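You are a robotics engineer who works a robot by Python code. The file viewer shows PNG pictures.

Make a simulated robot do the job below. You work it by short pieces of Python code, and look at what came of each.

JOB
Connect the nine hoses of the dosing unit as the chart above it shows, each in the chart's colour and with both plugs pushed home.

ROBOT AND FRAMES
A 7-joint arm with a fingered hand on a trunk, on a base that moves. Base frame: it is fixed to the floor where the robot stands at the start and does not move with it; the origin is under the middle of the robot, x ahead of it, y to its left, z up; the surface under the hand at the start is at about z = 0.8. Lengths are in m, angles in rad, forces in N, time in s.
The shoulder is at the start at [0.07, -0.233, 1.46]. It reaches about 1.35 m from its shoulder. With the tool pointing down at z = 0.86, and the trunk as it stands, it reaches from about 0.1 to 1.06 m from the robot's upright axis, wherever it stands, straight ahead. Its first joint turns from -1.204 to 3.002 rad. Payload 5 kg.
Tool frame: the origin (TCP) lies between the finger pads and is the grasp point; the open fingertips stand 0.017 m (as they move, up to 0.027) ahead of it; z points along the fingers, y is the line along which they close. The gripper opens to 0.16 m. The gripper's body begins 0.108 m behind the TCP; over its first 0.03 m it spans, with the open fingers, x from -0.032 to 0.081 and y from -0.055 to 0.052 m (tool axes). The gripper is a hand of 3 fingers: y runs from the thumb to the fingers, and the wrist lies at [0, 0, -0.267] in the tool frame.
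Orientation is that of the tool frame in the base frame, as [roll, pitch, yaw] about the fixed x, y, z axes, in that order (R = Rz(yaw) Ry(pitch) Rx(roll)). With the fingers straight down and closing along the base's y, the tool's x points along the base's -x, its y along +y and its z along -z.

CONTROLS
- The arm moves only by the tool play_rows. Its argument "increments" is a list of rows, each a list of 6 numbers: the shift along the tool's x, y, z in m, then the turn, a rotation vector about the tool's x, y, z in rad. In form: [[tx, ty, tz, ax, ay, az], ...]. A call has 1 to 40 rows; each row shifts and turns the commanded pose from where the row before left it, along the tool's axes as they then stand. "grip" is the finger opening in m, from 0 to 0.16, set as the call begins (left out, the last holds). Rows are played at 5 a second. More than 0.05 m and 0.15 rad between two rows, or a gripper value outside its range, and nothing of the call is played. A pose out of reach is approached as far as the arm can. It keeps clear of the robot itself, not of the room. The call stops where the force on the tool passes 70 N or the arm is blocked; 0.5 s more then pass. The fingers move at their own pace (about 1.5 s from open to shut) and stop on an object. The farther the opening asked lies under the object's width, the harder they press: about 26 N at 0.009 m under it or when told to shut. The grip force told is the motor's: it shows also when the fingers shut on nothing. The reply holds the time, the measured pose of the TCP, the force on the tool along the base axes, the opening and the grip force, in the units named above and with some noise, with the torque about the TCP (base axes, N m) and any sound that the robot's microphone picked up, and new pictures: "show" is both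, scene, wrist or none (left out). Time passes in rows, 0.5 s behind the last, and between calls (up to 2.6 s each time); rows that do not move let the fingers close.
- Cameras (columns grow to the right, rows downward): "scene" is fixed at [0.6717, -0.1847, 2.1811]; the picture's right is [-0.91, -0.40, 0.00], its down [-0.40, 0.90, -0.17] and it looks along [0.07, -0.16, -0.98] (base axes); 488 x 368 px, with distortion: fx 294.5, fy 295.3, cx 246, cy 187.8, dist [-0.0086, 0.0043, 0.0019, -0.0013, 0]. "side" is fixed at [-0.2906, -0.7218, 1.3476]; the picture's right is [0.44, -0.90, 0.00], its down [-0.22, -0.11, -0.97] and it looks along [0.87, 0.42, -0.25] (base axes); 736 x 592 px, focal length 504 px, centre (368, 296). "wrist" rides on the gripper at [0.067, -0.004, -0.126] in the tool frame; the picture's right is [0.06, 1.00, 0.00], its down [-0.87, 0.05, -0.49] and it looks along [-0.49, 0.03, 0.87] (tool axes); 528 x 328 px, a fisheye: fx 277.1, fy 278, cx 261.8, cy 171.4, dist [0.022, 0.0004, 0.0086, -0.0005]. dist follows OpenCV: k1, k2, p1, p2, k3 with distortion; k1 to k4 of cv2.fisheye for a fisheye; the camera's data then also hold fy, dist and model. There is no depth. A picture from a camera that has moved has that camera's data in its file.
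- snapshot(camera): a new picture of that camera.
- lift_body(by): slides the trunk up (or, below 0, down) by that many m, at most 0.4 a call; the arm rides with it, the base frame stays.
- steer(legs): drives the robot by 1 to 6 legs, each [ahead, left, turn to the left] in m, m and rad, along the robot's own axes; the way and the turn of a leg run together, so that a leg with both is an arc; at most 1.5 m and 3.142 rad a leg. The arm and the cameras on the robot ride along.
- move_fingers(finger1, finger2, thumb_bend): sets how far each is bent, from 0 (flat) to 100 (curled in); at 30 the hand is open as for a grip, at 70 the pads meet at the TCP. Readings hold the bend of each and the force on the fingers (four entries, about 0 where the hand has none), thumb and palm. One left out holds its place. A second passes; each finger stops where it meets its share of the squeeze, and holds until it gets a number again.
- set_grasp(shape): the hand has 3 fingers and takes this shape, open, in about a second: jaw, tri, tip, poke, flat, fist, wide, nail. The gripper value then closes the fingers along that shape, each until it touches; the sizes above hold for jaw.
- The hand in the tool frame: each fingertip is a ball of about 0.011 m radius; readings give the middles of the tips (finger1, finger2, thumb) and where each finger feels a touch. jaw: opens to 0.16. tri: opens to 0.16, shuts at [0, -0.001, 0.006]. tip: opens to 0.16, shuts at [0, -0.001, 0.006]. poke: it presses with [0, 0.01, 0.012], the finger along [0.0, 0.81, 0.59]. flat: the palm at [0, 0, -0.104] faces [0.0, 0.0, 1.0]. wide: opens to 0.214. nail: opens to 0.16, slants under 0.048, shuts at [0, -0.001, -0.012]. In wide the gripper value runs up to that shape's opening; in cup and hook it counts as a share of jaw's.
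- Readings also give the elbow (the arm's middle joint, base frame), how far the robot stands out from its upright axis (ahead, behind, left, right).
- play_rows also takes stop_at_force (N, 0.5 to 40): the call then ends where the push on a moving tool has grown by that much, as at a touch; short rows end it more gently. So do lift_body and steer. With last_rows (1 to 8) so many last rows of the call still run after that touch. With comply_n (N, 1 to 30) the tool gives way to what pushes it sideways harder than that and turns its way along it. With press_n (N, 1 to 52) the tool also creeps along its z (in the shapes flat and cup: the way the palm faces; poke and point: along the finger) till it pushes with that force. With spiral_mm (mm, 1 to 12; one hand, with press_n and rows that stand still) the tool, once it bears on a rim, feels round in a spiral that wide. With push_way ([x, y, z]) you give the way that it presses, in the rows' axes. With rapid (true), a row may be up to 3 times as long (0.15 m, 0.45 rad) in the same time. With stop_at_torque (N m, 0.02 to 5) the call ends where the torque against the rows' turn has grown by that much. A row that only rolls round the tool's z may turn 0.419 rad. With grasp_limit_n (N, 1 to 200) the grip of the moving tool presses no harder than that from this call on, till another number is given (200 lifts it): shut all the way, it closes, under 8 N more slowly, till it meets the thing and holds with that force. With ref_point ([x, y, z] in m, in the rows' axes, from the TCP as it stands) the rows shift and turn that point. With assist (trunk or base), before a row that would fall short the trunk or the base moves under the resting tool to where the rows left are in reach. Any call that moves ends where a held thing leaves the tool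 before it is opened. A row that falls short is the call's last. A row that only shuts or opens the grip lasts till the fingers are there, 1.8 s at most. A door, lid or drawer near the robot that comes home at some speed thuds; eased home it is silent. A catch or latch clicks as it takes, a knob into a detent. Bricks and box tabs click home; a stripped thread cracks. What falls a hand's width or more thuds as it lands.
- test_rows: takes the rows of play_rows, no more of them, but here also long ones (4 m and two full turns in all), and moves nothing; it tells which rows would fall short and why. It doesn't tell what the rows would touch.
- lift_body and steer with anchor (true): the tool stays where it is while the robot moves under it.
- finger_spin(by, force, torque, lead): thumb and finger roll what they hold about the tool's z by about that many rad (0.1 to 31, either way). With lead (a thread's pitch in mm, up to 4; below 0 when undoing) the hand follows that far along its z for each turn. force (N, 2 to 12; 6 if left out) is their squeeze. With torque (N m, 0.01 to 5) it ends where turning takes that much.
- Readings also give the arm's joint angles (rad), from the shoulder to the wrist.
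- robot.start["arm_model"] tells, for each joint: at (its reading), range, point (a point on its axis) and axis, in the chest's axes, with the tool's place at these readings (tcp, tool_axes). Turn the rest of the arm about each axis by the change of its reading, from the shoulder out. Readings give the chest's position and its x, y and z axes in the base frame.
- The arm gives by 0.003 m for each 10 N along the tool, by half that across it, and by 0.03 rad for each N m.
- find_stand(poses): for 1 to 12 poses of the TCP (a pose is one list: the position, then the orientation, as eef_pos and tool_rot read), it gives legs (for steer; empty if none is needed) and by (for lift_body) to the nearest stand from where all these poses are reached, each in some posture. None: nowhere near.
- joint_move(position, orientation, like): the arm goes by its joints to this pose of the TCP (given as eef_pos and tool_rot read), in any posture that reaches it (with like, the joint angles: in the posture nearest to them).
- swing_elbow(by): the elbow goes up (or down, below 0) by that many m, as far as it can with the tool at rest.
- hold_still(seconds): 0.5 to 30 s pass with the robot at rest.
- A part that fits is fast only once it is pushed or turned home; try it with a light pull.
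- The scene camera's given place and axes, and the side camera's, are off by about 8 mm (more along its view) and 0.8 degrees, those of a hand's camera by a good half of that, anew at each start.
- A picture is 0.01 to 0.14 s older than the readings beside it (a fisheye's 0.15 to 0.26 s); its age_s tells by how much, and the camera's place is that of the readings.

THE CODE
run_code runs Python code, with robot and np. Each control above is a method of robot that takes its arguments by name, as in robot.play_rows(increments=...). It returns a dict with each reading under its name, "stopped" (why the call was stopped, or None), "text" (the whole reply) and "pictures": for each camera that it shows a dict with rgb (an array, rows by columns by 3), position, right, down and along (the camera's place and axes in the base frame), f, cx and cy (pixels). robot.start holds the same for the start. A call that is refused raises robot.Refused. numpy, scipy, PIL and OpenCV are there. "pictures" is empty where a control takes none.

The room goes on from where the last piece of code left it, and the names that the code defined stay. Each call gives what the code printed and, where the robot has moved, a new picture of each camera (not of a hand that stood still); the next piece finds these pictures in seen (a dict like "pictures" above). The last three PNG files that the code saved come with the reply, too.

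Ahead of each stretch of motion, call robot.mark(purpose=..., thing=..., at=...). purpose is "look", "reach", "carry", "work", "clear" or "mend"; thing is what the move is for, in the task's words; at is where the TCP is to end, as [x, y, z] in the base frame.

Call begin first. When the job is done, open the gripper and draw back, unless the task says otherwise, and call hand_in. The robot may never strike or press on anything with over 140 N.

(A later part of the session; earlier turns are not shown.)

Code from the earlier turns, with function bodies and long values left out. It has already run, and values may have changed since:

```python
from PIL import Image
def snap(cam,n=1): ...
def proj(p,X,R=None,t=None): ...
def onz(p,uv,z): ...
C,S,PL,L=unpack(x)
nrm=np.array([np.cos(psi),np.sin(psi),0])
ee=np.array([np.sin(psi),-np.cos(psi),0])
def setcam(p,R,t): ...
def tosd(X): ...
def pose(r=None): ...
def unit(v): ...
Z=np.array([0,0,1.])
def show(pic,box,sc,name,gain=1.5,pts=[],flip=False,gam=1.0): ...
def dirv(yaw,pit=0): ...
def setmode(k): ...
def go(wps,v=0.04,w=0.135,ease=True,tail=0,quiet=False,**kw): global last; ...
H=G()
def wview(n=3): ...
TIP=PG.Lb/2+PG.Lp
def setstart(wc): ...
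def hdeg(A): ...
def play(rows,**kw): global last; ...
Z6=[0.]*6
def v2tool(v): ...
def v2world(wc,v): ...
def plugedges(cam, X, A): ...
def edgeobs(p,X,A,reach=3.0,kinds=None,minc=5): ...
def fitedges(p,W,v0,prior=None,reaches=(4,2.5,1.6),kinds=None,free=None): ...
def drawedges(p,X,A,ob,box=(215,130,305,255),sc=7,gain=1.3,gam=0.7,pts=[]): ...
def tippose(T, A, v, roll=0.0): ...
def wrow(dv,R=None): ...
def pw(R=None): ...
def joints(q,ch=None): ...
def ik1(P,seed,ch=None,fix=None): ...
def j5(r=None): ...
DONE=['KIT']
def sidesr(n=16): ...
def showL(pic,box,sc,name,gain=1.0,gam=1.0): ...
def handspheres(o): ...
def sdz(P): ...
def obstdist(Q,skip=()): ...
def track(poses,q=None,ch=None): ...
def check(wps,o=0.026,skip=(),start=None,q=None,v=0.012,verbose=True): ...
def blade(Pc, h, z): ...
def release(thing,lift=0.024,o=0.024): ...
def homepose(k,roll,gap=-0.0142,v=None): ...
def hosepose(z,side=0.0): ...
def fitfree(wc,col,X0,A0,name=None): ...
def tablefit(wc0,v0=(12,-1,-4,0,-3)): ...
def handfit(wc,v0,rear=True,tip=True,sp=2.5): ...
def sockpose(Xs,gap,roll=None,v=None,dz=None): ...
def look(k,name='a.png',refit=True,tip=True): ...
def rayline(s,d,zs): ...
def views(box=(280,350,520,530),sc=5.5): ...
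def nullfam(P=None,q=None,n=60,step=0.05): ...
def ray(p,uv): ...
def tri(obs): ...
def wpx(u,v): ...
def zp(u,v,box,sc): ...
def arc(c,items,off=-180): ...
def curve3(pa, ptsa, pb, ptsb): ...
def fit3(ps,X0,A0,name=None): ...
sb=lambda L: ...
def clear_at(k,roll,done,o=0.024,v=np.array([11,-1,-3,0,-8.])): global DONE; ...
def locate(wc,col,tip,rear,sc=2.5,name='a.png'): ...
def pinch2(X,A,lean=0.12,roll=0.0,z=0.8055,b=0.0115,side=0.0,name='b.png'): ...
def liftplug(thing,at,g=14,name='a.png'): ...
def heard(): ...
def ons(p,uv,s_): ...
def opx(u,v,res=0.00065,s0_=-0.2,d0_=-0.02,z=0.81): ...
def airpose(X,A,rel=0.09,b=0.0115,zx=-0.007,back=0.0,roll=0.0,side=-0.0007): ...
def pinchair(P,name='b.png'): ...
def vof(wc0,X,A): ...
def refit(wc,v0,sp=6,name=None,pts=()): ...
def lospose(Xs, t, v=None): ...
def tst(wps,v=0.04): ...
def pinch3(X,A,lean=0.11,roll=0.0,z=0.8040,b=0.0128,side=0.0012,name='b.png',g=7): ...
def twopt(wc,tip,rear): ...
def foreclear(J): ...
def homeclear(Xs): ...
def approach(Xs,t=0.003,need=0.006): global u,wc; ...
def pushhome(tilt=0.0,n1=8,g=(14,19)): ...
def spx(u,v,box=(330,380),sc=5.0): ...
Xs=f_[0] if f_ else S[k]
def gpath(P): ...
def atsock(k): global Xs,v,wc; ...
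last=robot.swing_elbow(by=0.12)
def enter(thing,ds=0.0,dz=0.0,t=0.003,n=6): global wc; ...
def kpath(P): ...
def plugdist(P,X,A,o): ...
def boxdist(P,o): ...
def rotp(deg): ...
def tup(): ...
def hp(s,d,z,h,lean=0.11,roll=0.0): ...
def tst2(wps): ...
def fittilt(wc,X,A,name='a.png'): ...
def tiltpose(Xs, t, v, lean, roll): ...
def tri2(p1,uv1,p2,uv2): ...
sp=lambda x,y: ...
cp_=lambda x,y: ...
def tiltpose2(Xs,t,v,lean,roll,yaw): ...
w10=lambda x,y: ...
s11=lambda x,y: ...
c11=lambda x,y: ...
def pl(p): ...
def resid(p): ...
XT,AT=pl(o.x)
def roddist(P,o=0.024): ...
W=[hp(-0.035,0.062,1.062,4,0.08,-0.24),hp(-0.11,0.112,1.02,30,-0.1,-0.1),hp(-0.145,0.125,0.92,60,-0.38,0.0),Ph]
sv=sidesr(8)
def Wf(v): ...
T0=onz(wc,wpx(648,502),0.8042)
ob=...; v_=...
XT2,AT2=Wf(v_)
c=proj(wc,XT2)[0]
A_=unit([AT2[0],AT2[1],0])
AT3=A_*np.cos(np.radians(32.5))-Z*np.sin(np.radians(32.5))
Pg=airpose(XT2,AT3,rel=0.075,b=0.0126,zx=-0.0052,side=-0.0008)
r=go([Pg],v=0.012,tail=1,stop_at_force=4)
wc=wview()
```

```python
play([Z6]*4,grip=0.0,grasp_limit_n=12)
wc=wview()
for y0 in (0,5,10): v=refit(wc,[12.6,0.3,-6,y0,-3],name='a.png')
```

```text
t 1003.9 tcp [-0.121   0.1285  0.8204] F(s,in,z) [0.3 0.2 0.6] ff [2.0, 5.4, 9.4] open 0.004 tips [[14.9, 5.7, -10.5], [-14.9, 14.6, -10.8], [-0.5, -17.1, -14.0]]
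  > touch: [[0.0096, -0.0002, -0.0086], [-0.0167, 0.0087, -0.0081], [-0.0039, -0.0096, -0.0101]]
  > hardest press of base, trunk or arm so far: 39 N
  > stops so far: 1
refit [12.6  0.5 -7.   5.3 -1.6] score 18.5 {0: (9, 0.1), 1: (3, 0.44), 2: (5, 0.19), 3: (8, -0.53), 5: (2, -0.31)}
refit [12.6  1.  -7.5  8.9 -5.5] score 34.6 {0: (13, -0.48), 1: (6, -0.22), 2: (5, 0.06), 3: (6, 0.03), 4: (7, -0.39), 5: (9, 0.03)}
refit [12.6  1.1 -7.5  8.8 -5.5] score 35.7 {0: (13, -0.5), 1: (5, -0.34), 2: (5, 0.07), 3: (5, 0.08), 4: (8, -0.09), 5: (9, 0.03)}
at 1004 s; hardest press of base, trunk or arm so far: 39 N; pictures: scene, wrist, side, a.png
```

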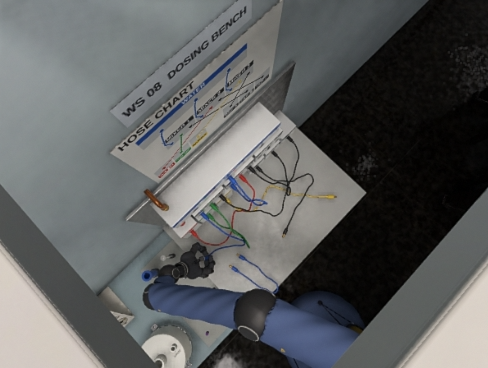

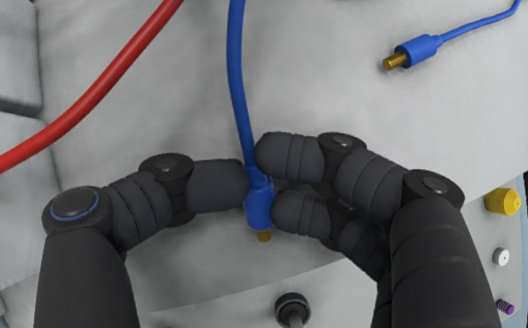

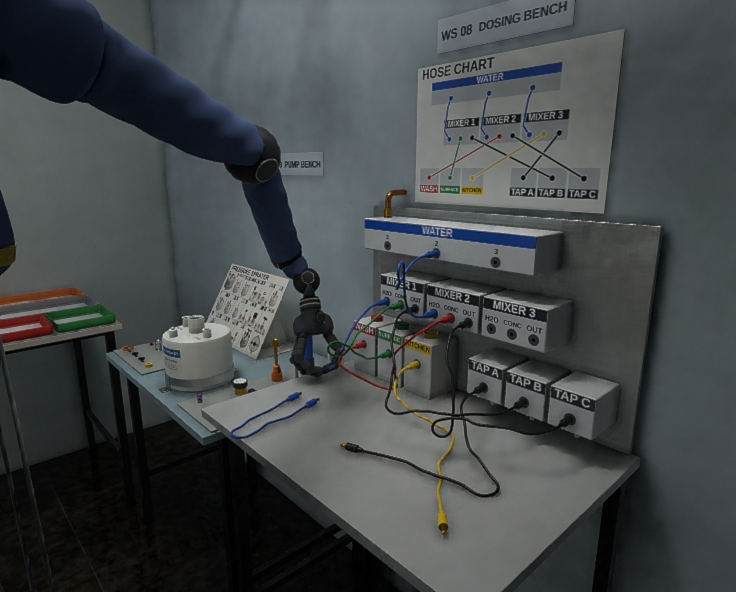

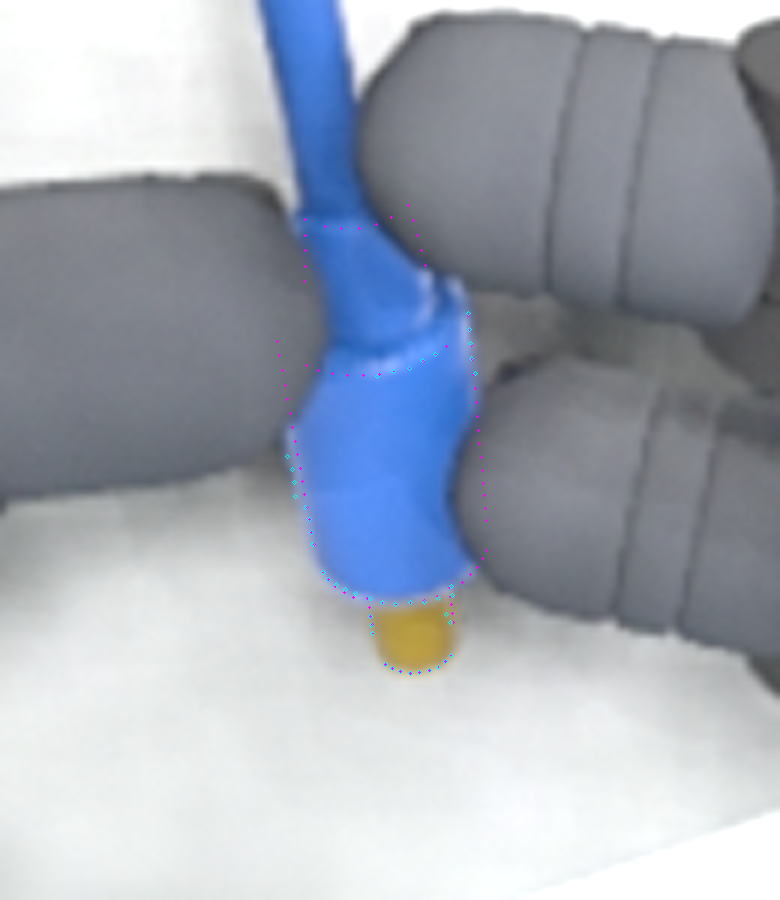

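```python
sv=sidesr(6); scv=setcam(snap('scene',8),*C['scene'])
showL(sv,(360,175,430,255),10,'b.png',1.5,0.85); showL(scv,(130,175,200,235),12,'c.png',1.3,0.85)
H.v=np.array([13.2,1.1,-6.6,8.8,-5.5]); k='W1'; H.roll=0.3; H.dz=0.0
Pend,_=tiltpose2(S[k]-nrm*0.025-Z*0.003,0.0,H.v,0.11,0.3,6.0); print(tosd(Pend[0]))
Phome,_=tiltpose2(S[k]+nrm*0.0142,0.0,H.v,0.11,0.3,4.0)
Wa=[hp(-0.128,0.128,0.84,68,-0.46,0.0),hp(-0.14,0.14,0.92,60,-0.25,0.05),hp(-0.125,0.15,1.03,42,0.05,0.15),hp(-0.07,0.135,1.13,18,0.25,0.25)]
Wb=[hp(-0.018,0.088,1.162,-2,0.2,0.3),Pend]
print(tst2(Wa+Wb+[Phome])); q=check(Wa+Wb+[Phome],o=0.006)
```

```text
[-0.0016  0.0642  1.1601]
10
every row is in reach
fingertips at the last pose, as now bent (base frame): [[0.83, -0.184, 1.172], [0.86, -0.189, 1.178], [0.833, -0.211, 1.17]]
40 steps; {'water': (-4, 'frontf', 39), 'table': (24, 'frontf', 0)} q end [ 1.73  0.92 -1.9   1.54 -1.05  0.17  1.12] min margin j3 0.10 j5 [0.098 0.078 1.505]
at 1004 s; hardest press of base, trunk or arm so far: 39 N; pictures: scene, wrist, side, b.png, c.png
```

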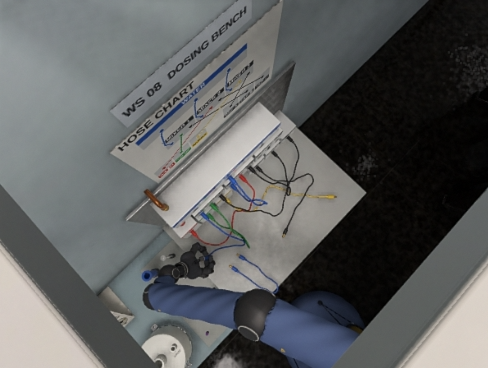

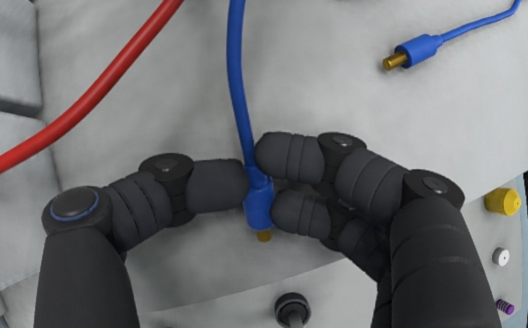

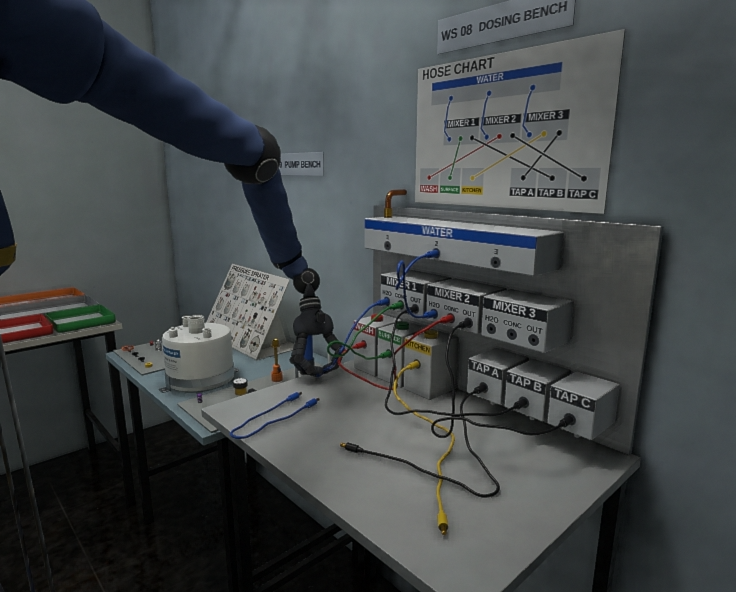

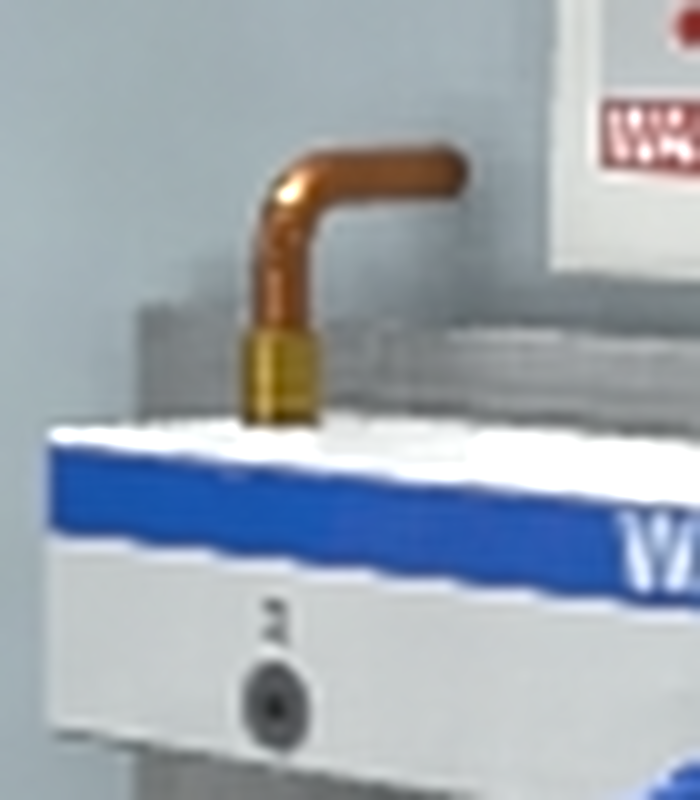

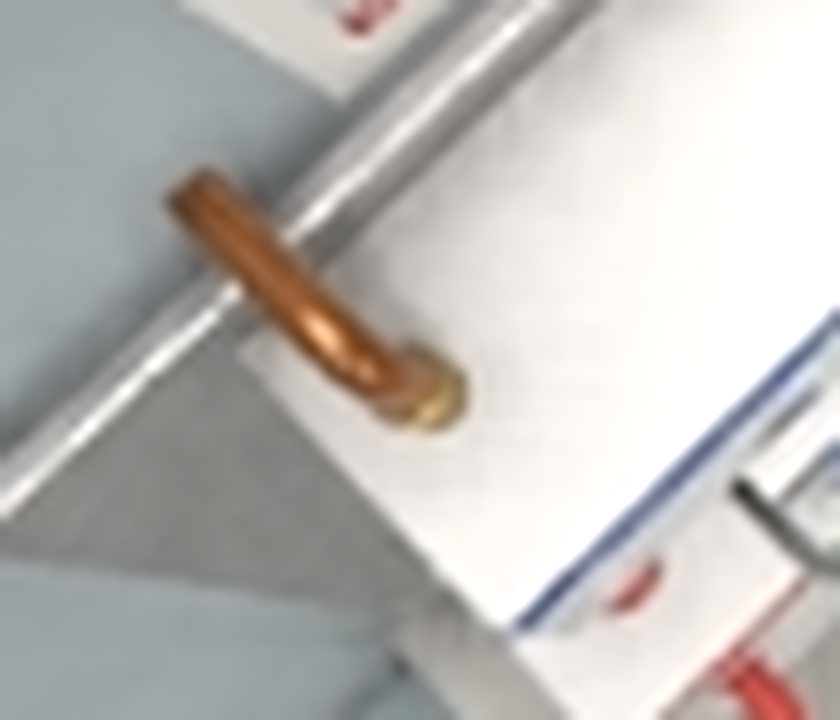

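```python
robot.mark(purpose='carry',thing='blue hose plug to WATER 1',at=[float(x) for x in Pend[0]])
go(Wa,v=0.02,w=0.1,grip=0.0,grasp_limit_n=13)
wc=views(box=(260,190,470,400),sc=5); v=refit(wc,H.v)
```

```text
t 1008.6 tcp [-0.0678  0.1361  1.1287] F(s,in,z) [-0.1  0.7 -0.5] ff [2.3, 6.3, 12.8] open 0.0027 tips [[14.9, 5.7, -10.5], [-14.9, 14.6, -10.8], [0.7, -16.0, -13.6]]
  > touch: [[0.0094, 0.0007, -0.0076], [-0.0179, 0.0073, -0.0044], [-0.0047, -0.0087, -0.0085]]
  > hardest press of base, trunk or arm so far: 39 N
  > stops so far: 1
refit [13.2  0.6 -6.5  6.9 -6.5] score 47.6 {0: (13, -0.12), 1: (6, -0.32), 2: (5, 0.11), 3: (8, -0.04), 4: (10, 0.03), 5: (9, 0.04)}
at 1009 s; hardest press of base, trunk or arm so far: 39 N; pictures: scene, wrist, side, a.png, b.png, c.png
```

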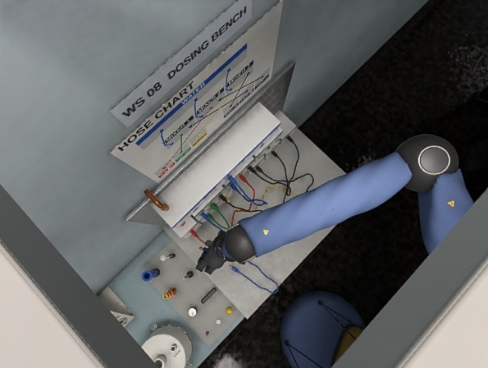

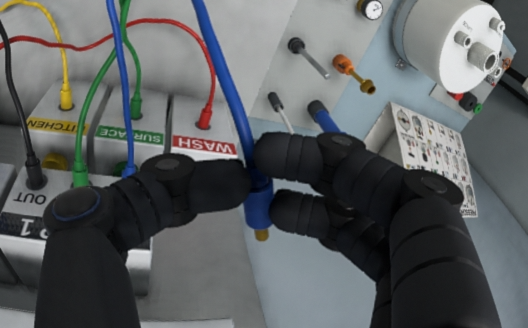

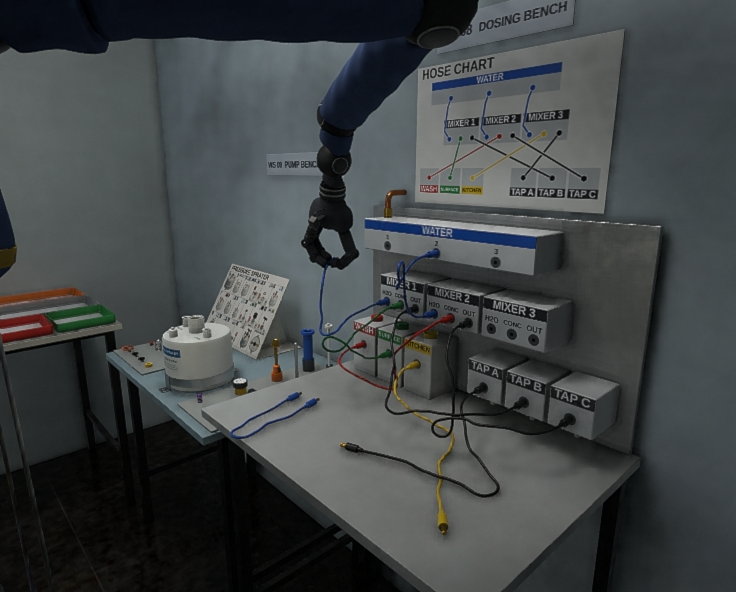

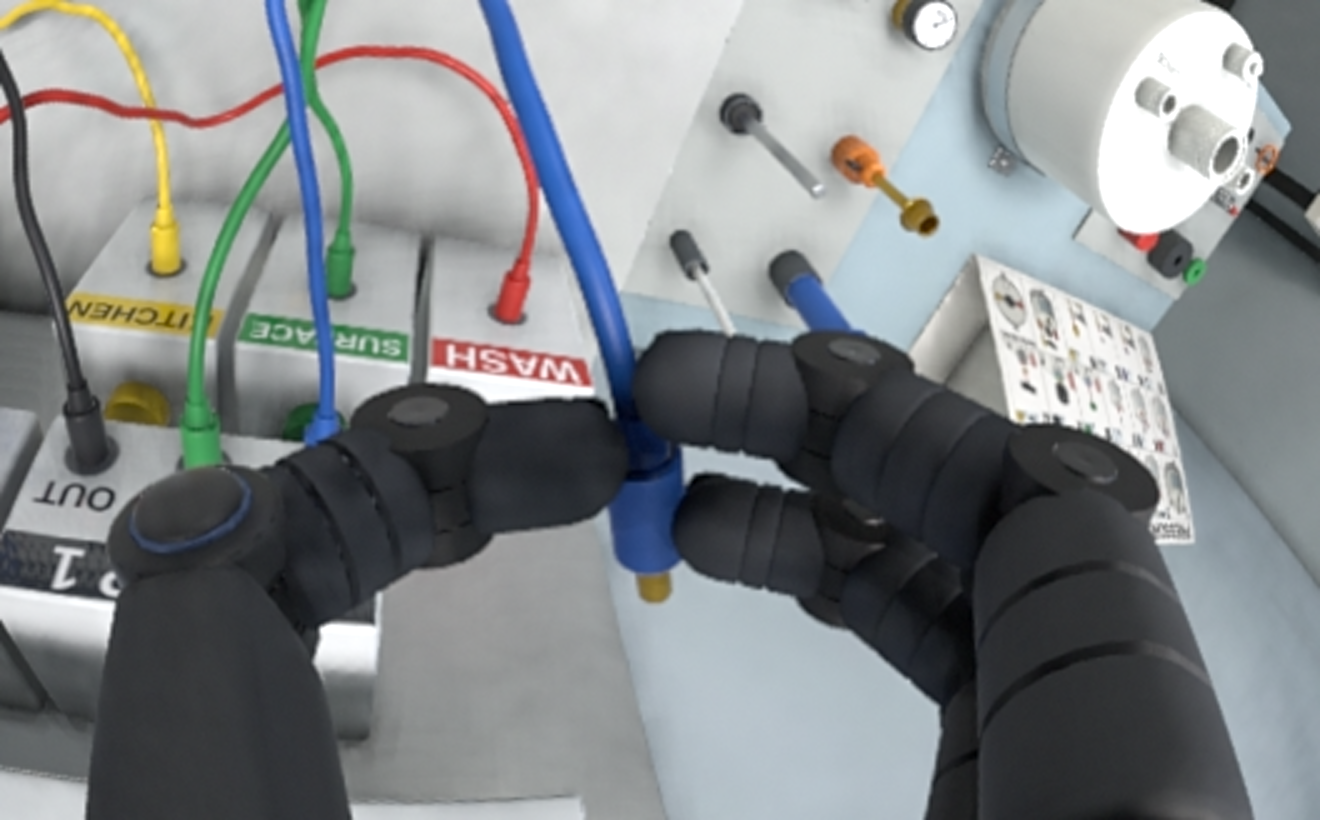

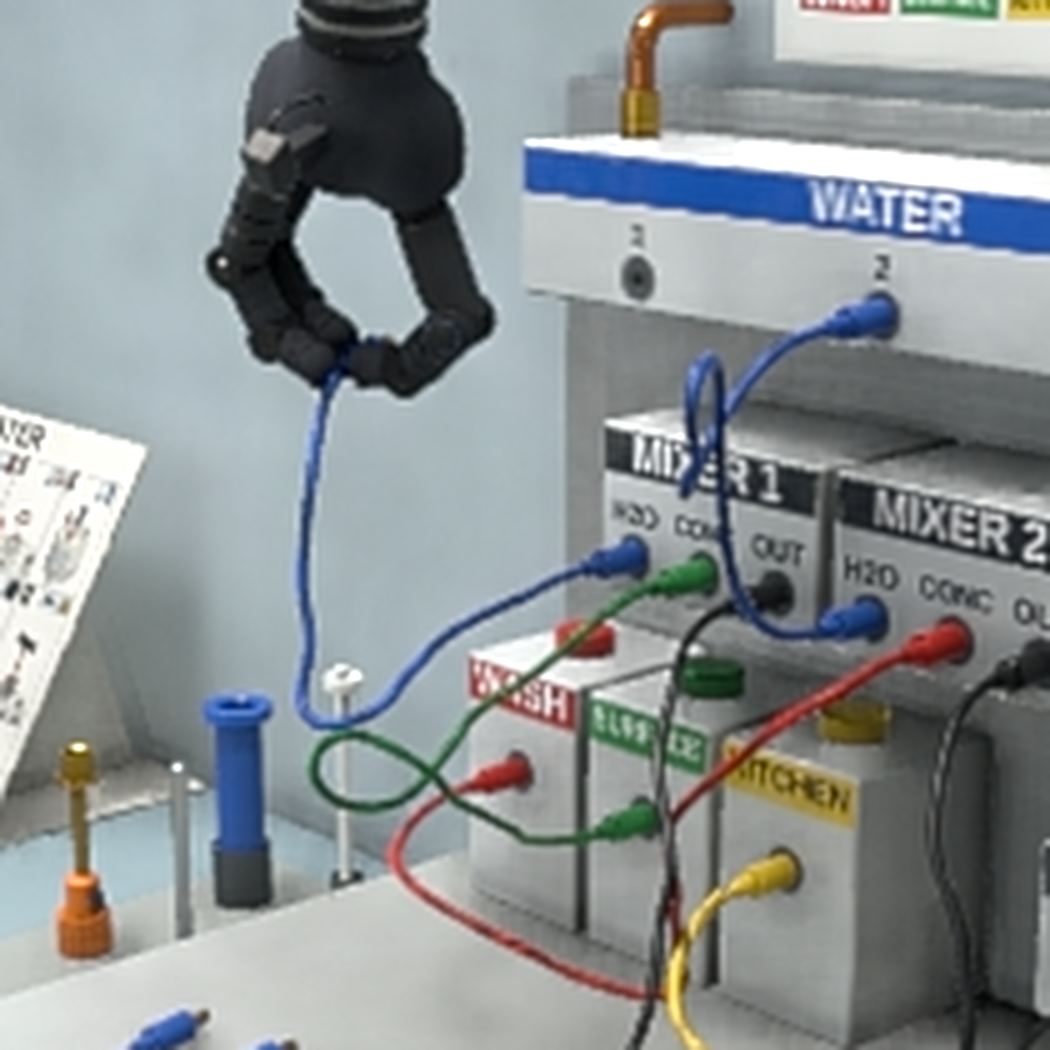

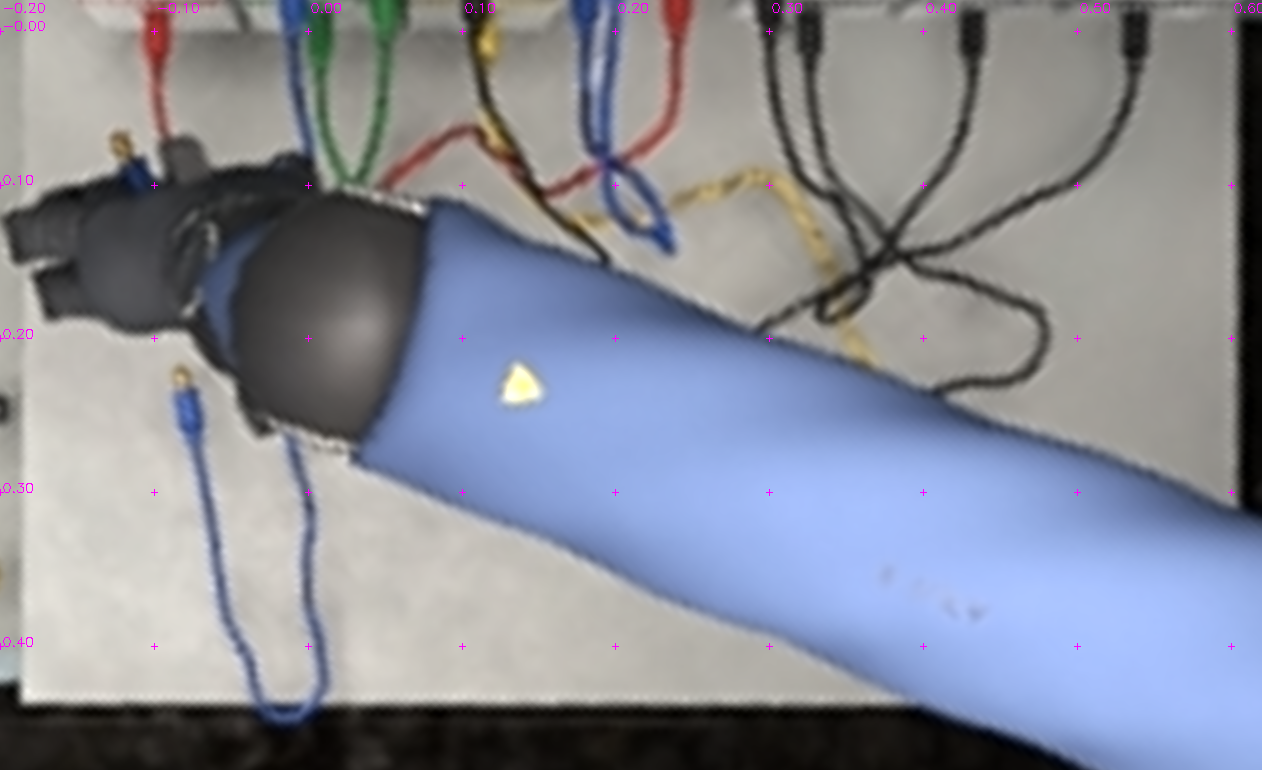

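```python
H.v=v.copy(); H.roll=0.15
Pend,_=tiltpose2(S[k]-nrm*0.025-Z*0.003,0.0,H.v,0.125,H.roll,4.5)
go([hp(-0.018,0.088,1.158,1,0.2,0.18),Pend],v=0.016,w=0.07,tail=4,grip=0.0,grasp_limit_n=14)
atsock(k)
sv=sidesr(4); showL(sv,(280,170,470,380),4.5,'b.png',1.5,0.85)
```

```text
t 1011.9 tcp [0.0007 0.0647 1.1591] F(s,in,z) [-0.3 -0.1 -0.2] ff [2.7, 7.4, 15.1] open 0.0015 tips [[14.9, 4.8, -10.9], [-14.3, 13.8, -11.3], [0.7, -16.0, -13.6]]
  > touch: [[0.0091, 0.0002, -0.0092], [-0.018, 0.0073, -0.007], [-0.004, -0.009, -0.0068]]
  > hardest press of base, trunk or arm so far: 39 N
  > stops so far: 1
ring (array([-1.2,  0. , -0.5]), array([12.15, 54.  ,  0.04]))
refit [13.2  0.5 -5.4  6.5 -2.1] score 37.0 {0: (11, -0.07), 1: (6, -0.37), 2: (5, -0.05), 3: (8, -0.1), 4: (8, 0.29), 5: (9, 0.12)}
home clear 0.219 elbow [0.3995, -0.4526, 1.6005] q [1.763, 0.878, -1.922, 1.646, -1.169, 0.045, 1.23]
at 1012 s; hardest press of base, trunk or arm so far: 39 N; pictures: scene, wrist, side, a.png, b.png
```

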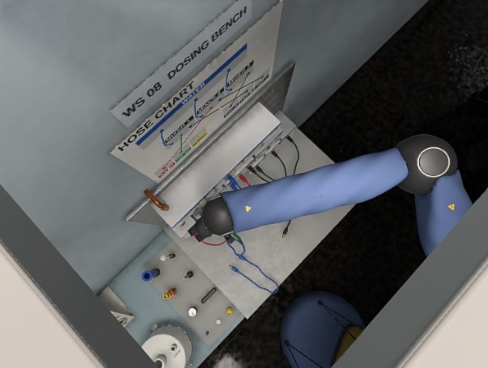

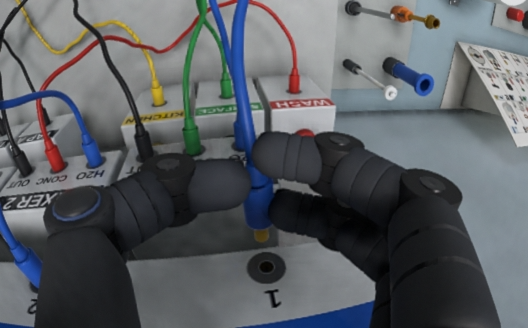

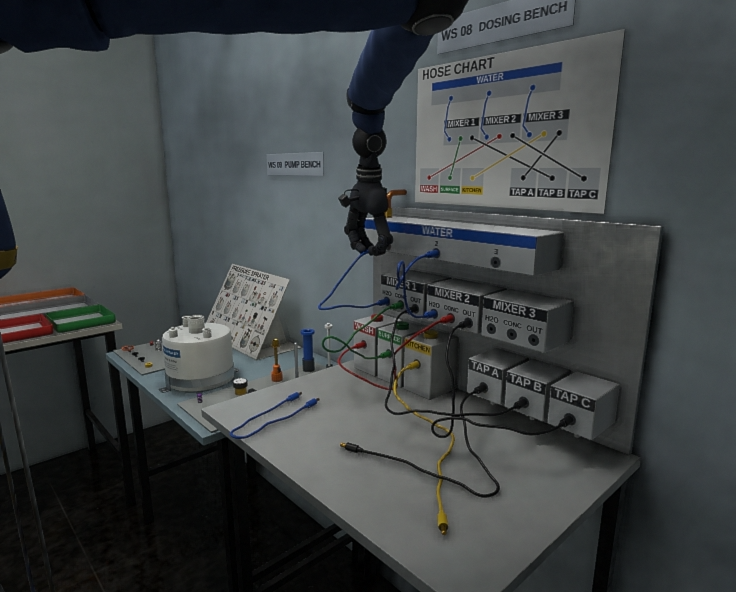

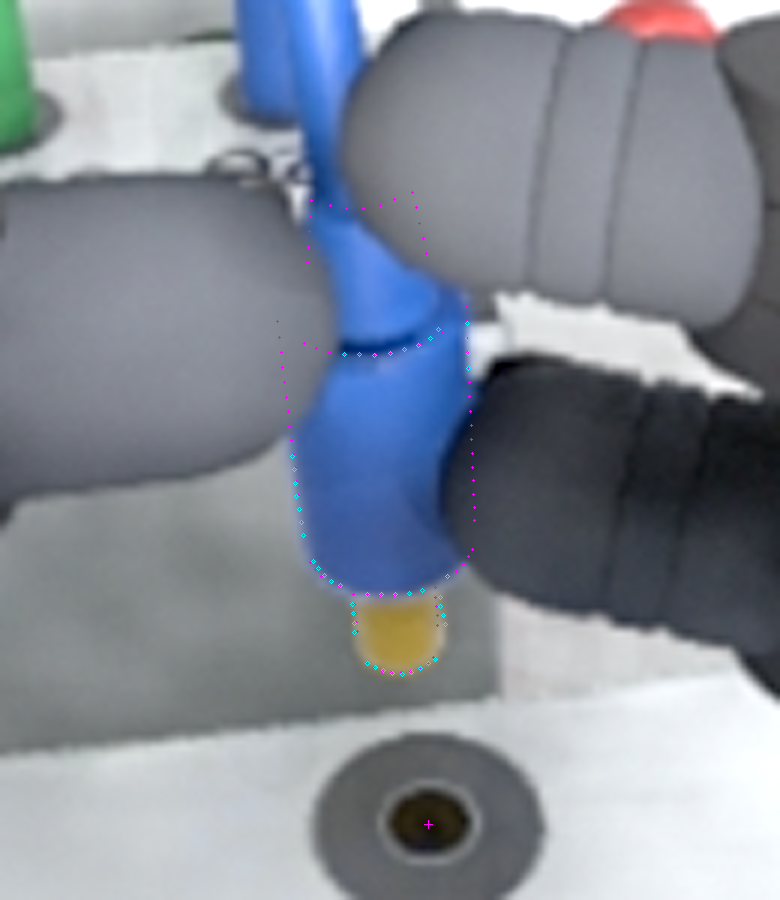

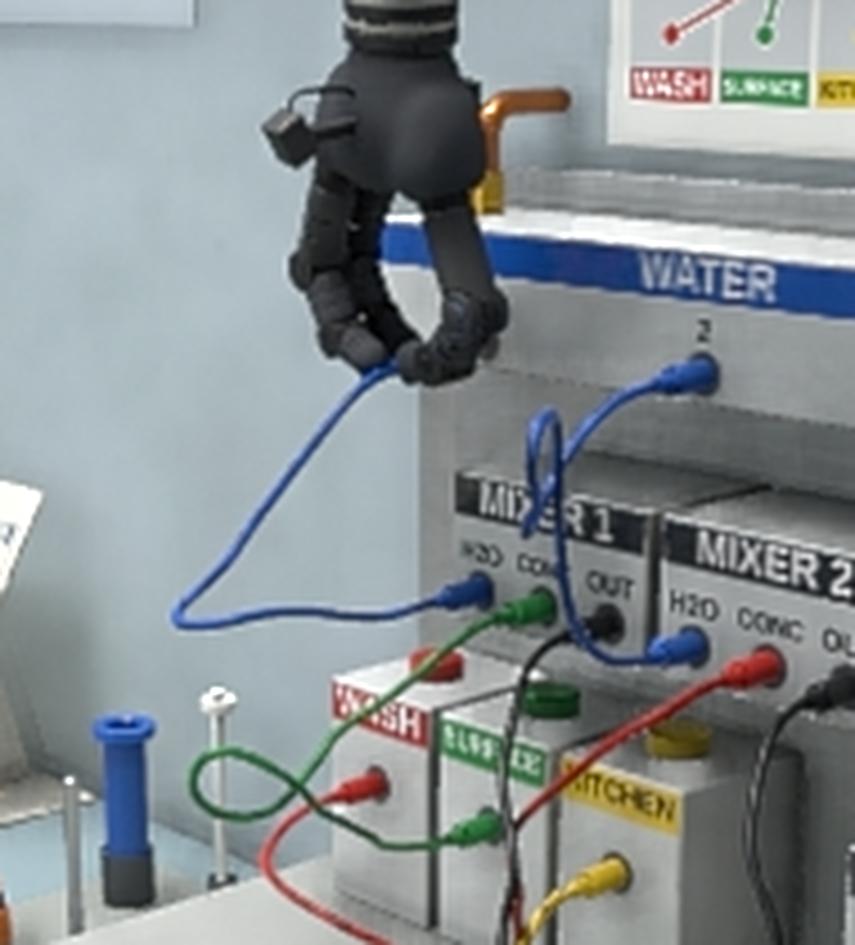

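```python
H.v=v.copy()
P,u=tiltpose2(Xs,0.003,H.v,0.08,H.roll,4.0); x_,a_=v2tool(H.v); print('plug dir',np.degrees([(P[1]@a_)@ee,(P[1]@a_)[2]]).round(1))
setstart(wc); go([P],v=0.010,w=0.04,tail=3)
wc=wview(); show(wc,(195,130,325,280),6,'a.png',1.6,gam=0.7,pts=[Xs]); v=refit(wc,H.v)
```

```text
plug dir [-2.1  2.8]
 t 1013.4 tcp [-0.0012  0.0409  1.1648] F(s,in,z) [ 0.3 -1.2  0.1] ff [2.8, 7.2, 16.1] open 0.001 tips [[14.9, 4.8, -10.9], [-14.3, 13.8, -11.3], [0.7, -16.0, -13.6]]
  > touch: [[0.0091, 0.0002, -0.0089], [-0.0175, 0.007, -0.0073], [-0.0042, -0.0096, -0.0074]]
  > hardest press of base, trunk or arm so far: 39 N
  > stops so far: 1
refit [13.2  0.5 -6.3  6.3  0.5] score 24.5 {0: (10, 0.07), 1: (7, -0.05), 2: (5, -0.05), 3: (8, -0.23), 4: (7, -0.4), 5: (5, -0.21)}
at 1013 s; hardest press of base, trunk or arm so far: 39 N; pictures: scene, wrist, side, a.png
```

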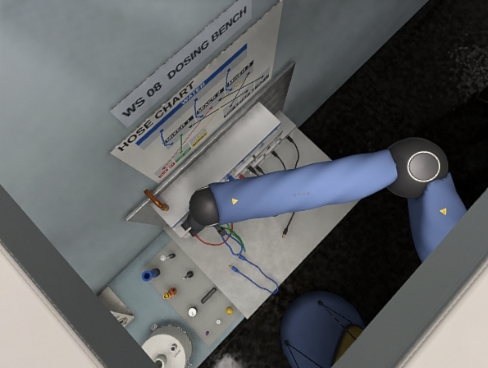

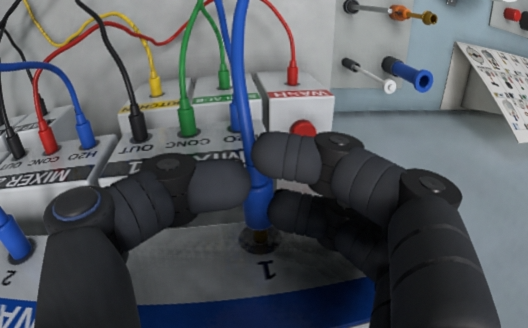

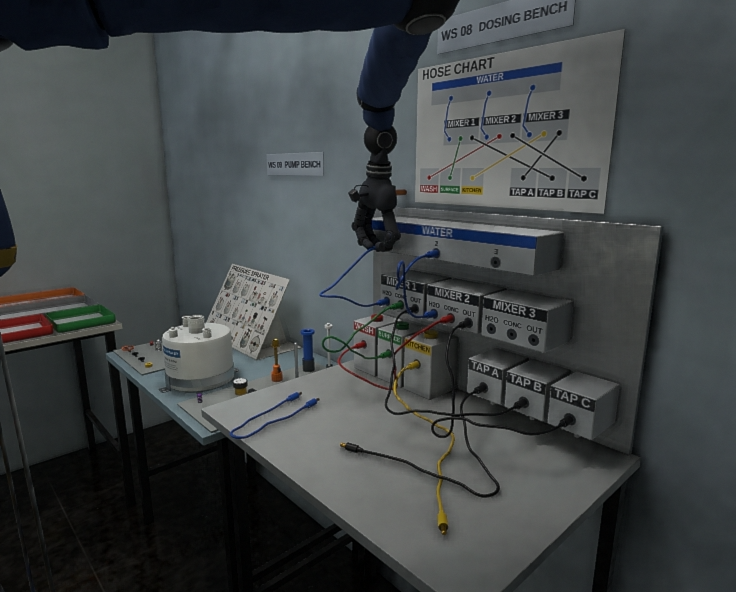

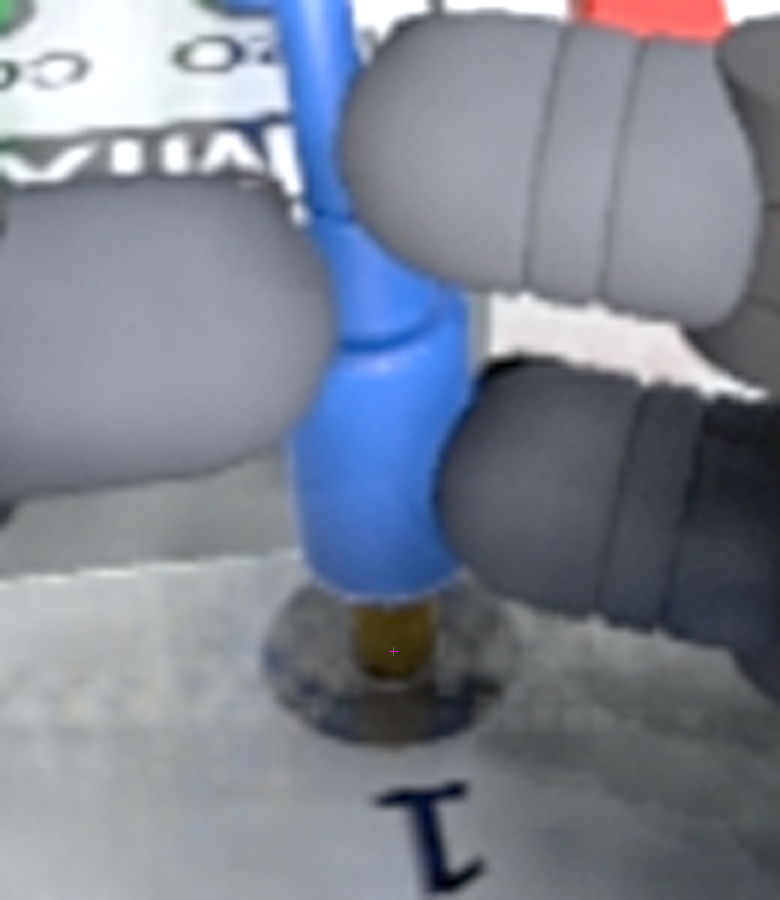

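```python
robot.mark(purpose='work',thing='blue hose plug into WATER 1',at=[float(x) for x in Xs-nrm*0.026])
play([Z6]*6,press_n=5,push_way=pw())
wc=wview(); show(wc,(195,130,325,280),6,'a.png',1.6,gam=0.7); print(boxdist(pose(),0.004))
```

```text
t 1014.8 tcp [-0.0013  0.0387  1.1648] F(s,in,z) [ 0.3 -1.6  0.8] ff [2.4, 8.2, 16.7] open 0.001 tips [[14.9, 4.8, -10.9], [-14.3, 13.8, -11.3], [0.7, -16.0, -13.6]]
  > touch: [[0.0095, 0.0, -0.0076], [-0.0167, 0.0064, -0.0063], [-0.0043, -0.0092, -0.0065]]
  > hardest press of base, trunk or arm so far: 39 N
  > stops so far: 1
{'water': (9, 'frontf'), 'table': (np.float64(361.7), 'thumb')}
at 1015 s; hardest press of base, trunk or arm so far: 39 N; pictures: scene, wrist, side, a.png
```

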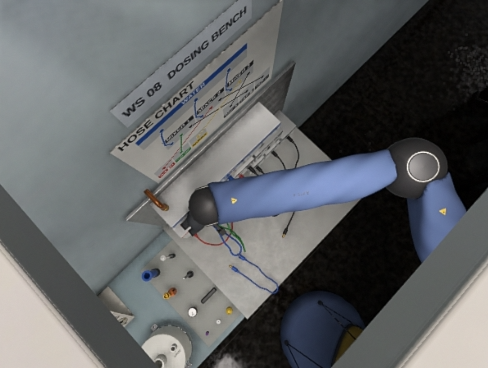

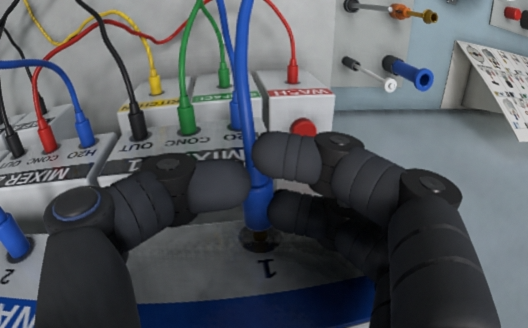

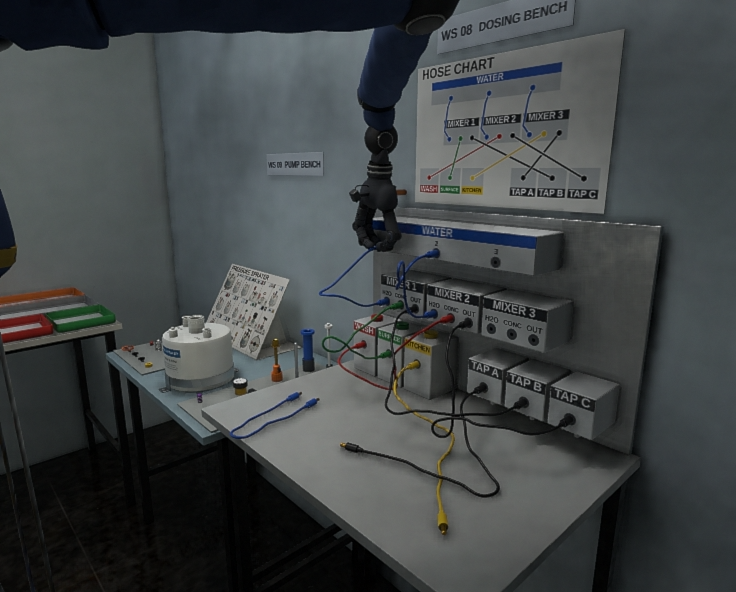

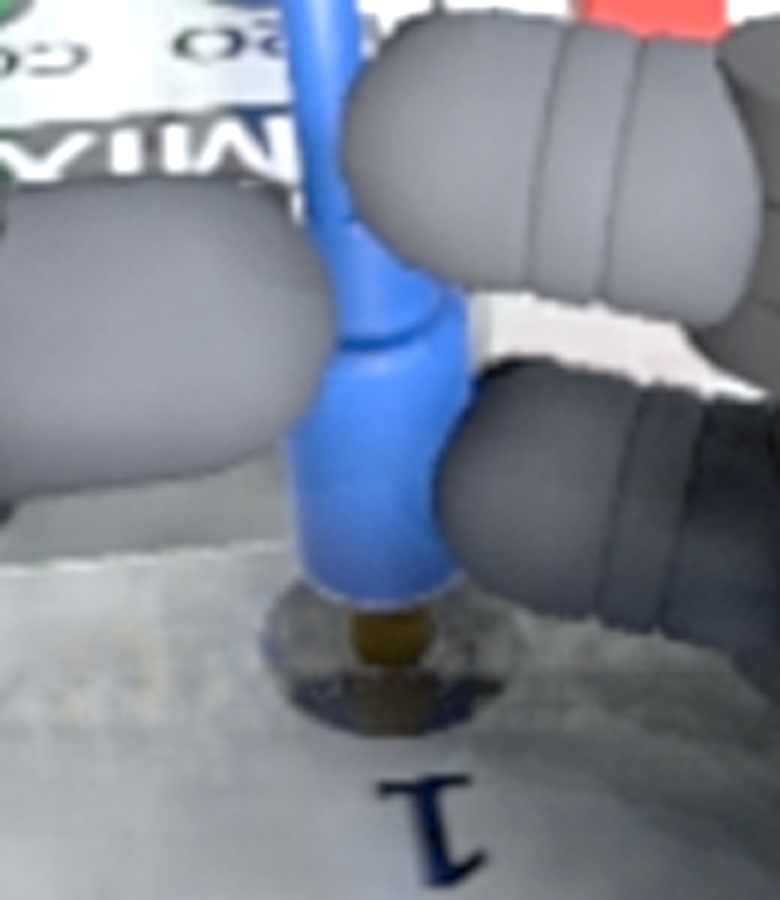

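```python
R=pose()[1]; tr=list(R.T@(-ee*0.001+Z*0.0022)/6)
play([Z6]+[tr+[0,-0.007,-0.009]]*6+[Z6]*2,press_n=10,push_way=pw(),grip=0.0,grasp_limit_n=15)
if not heard() and not last['stopped'] and 'leant' not in last['text']:
    play([Z6]*12,press_n=19,push_way=pw(),grip=0.0,grasp_limit_n=20)
print(heard()); wc=wview(); show(wc,(195,130,325,280),6,'a.png',1.6,gam=0.7); print(boxdist(pose(),0.004))
```

```text
t 1016.9 tcp [-0.0015  0.0323  1.1654] F(s,in,z) [ 2.8 -7.3 -2.4] ff [3.1, 6.3, 21.6] open 0.0006 tips [[14.9, 4.8, -10.9], [-14.5, 12.9, -10.6], [0.1, -16.9, -12.7]]
  > touch: [[0.0078, 0.0008, -0.0078], [-0.0172, 0.0057, -0.0063], [-0.0034, -0.009, -0.0062]]
  > hardest press of base, trunk or arm so far: 39 N
  > stops so far: 1
 t 1019.4 tcp [-0.0008  0.0277  1.1661] F(s,in,z) [  1.9 -14.   -1.2] ff [6.9, 9.2, 27.4] open 0.0005 tips [[14.9, 4.8, -10.9], [-14.5, 12.9, -10.6], [-0.4, -15.9, -12.9]]
  > touch: [[0.0092, 0.0011, -0.0087], [-0.0183, 0.0058, -0.0046], [-0.0038, -0.0087, -0.0078]]
  > heard: snap
  > hardest press of base, trunk or arm so far: 39 N
  > stops so far: 1
['heard: snap']
{'water': (1, 'frontf'), 'table': (np.float64(363.2), 'thumb')}
at 1019 s; hardest press of base, trunk or arm so far: 39 N; pictures: scene, wrist, side, a.png
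```

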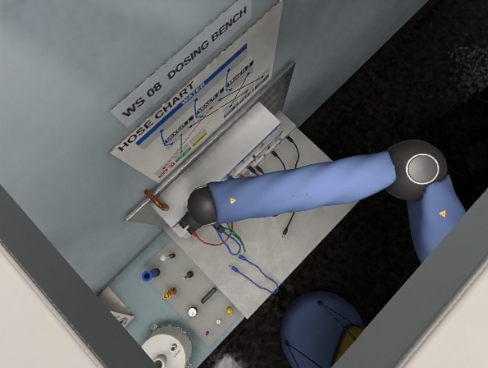

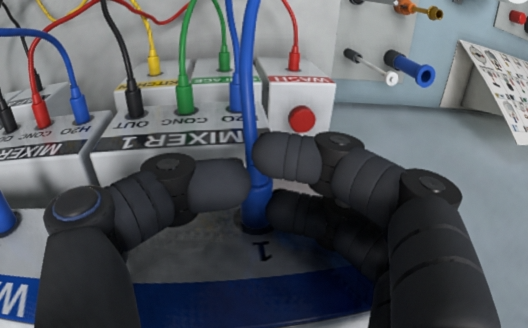

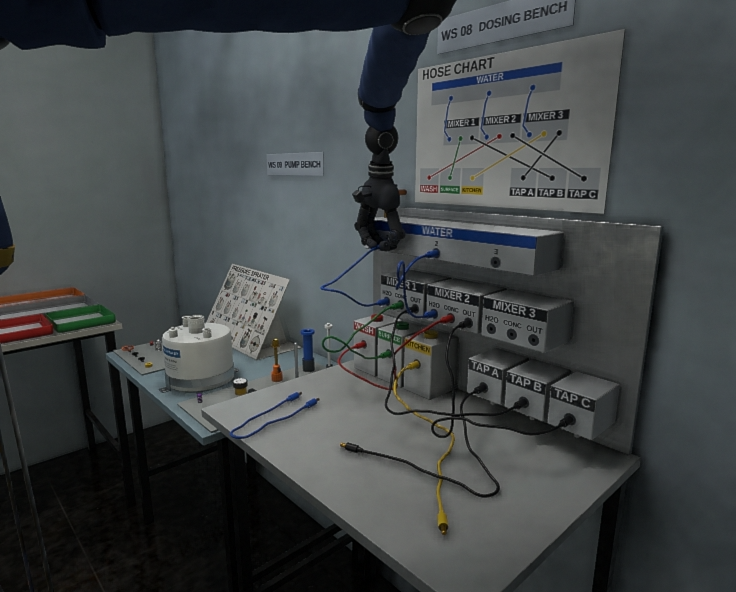

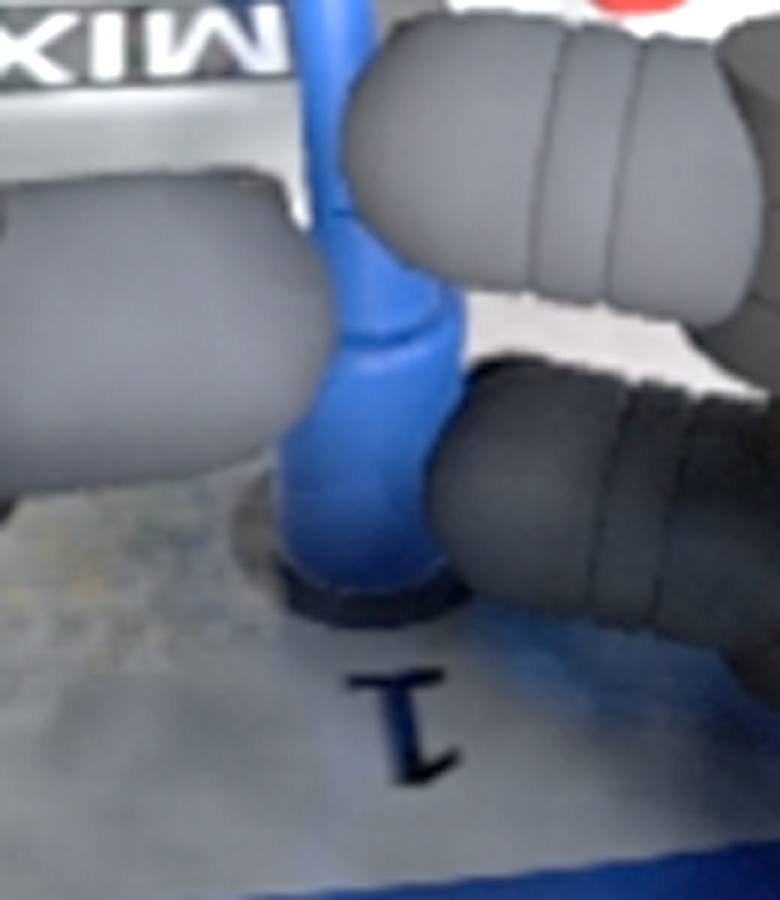

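```python
release('blue hose plug in WATER 1',lift=0.028,o=0.021); DONE.append('W1')
sv=sidesr(8); scv=setcam(snap('scene',8),*C['scene'])
showL(sv,(300,220,600,520),4,'b.png',1.5,0.85); showL(scv,(190,120,350,300),6.5,'c.png',1.3,0.85)
```

```text
t 1021.5 tcp [0.0017 0.0314 1.1949] F(s,in,z) [ 0.4 -0.3  0.5] ff [0.0, 0.1, 0.1] open 0.0219 tips [[15.2, 21.0, -12.2], [-15.1, 22.2, -12.3], [-0.3, -22.1, -13.3]]
  > hardest press of base, trunk or arm so far: 39 N
  > stops so far: 1
at 1021 s; hardest press of base, trunk or arm so far: 39 N; pictures: scene, wrist, side, b.png, c.png
```

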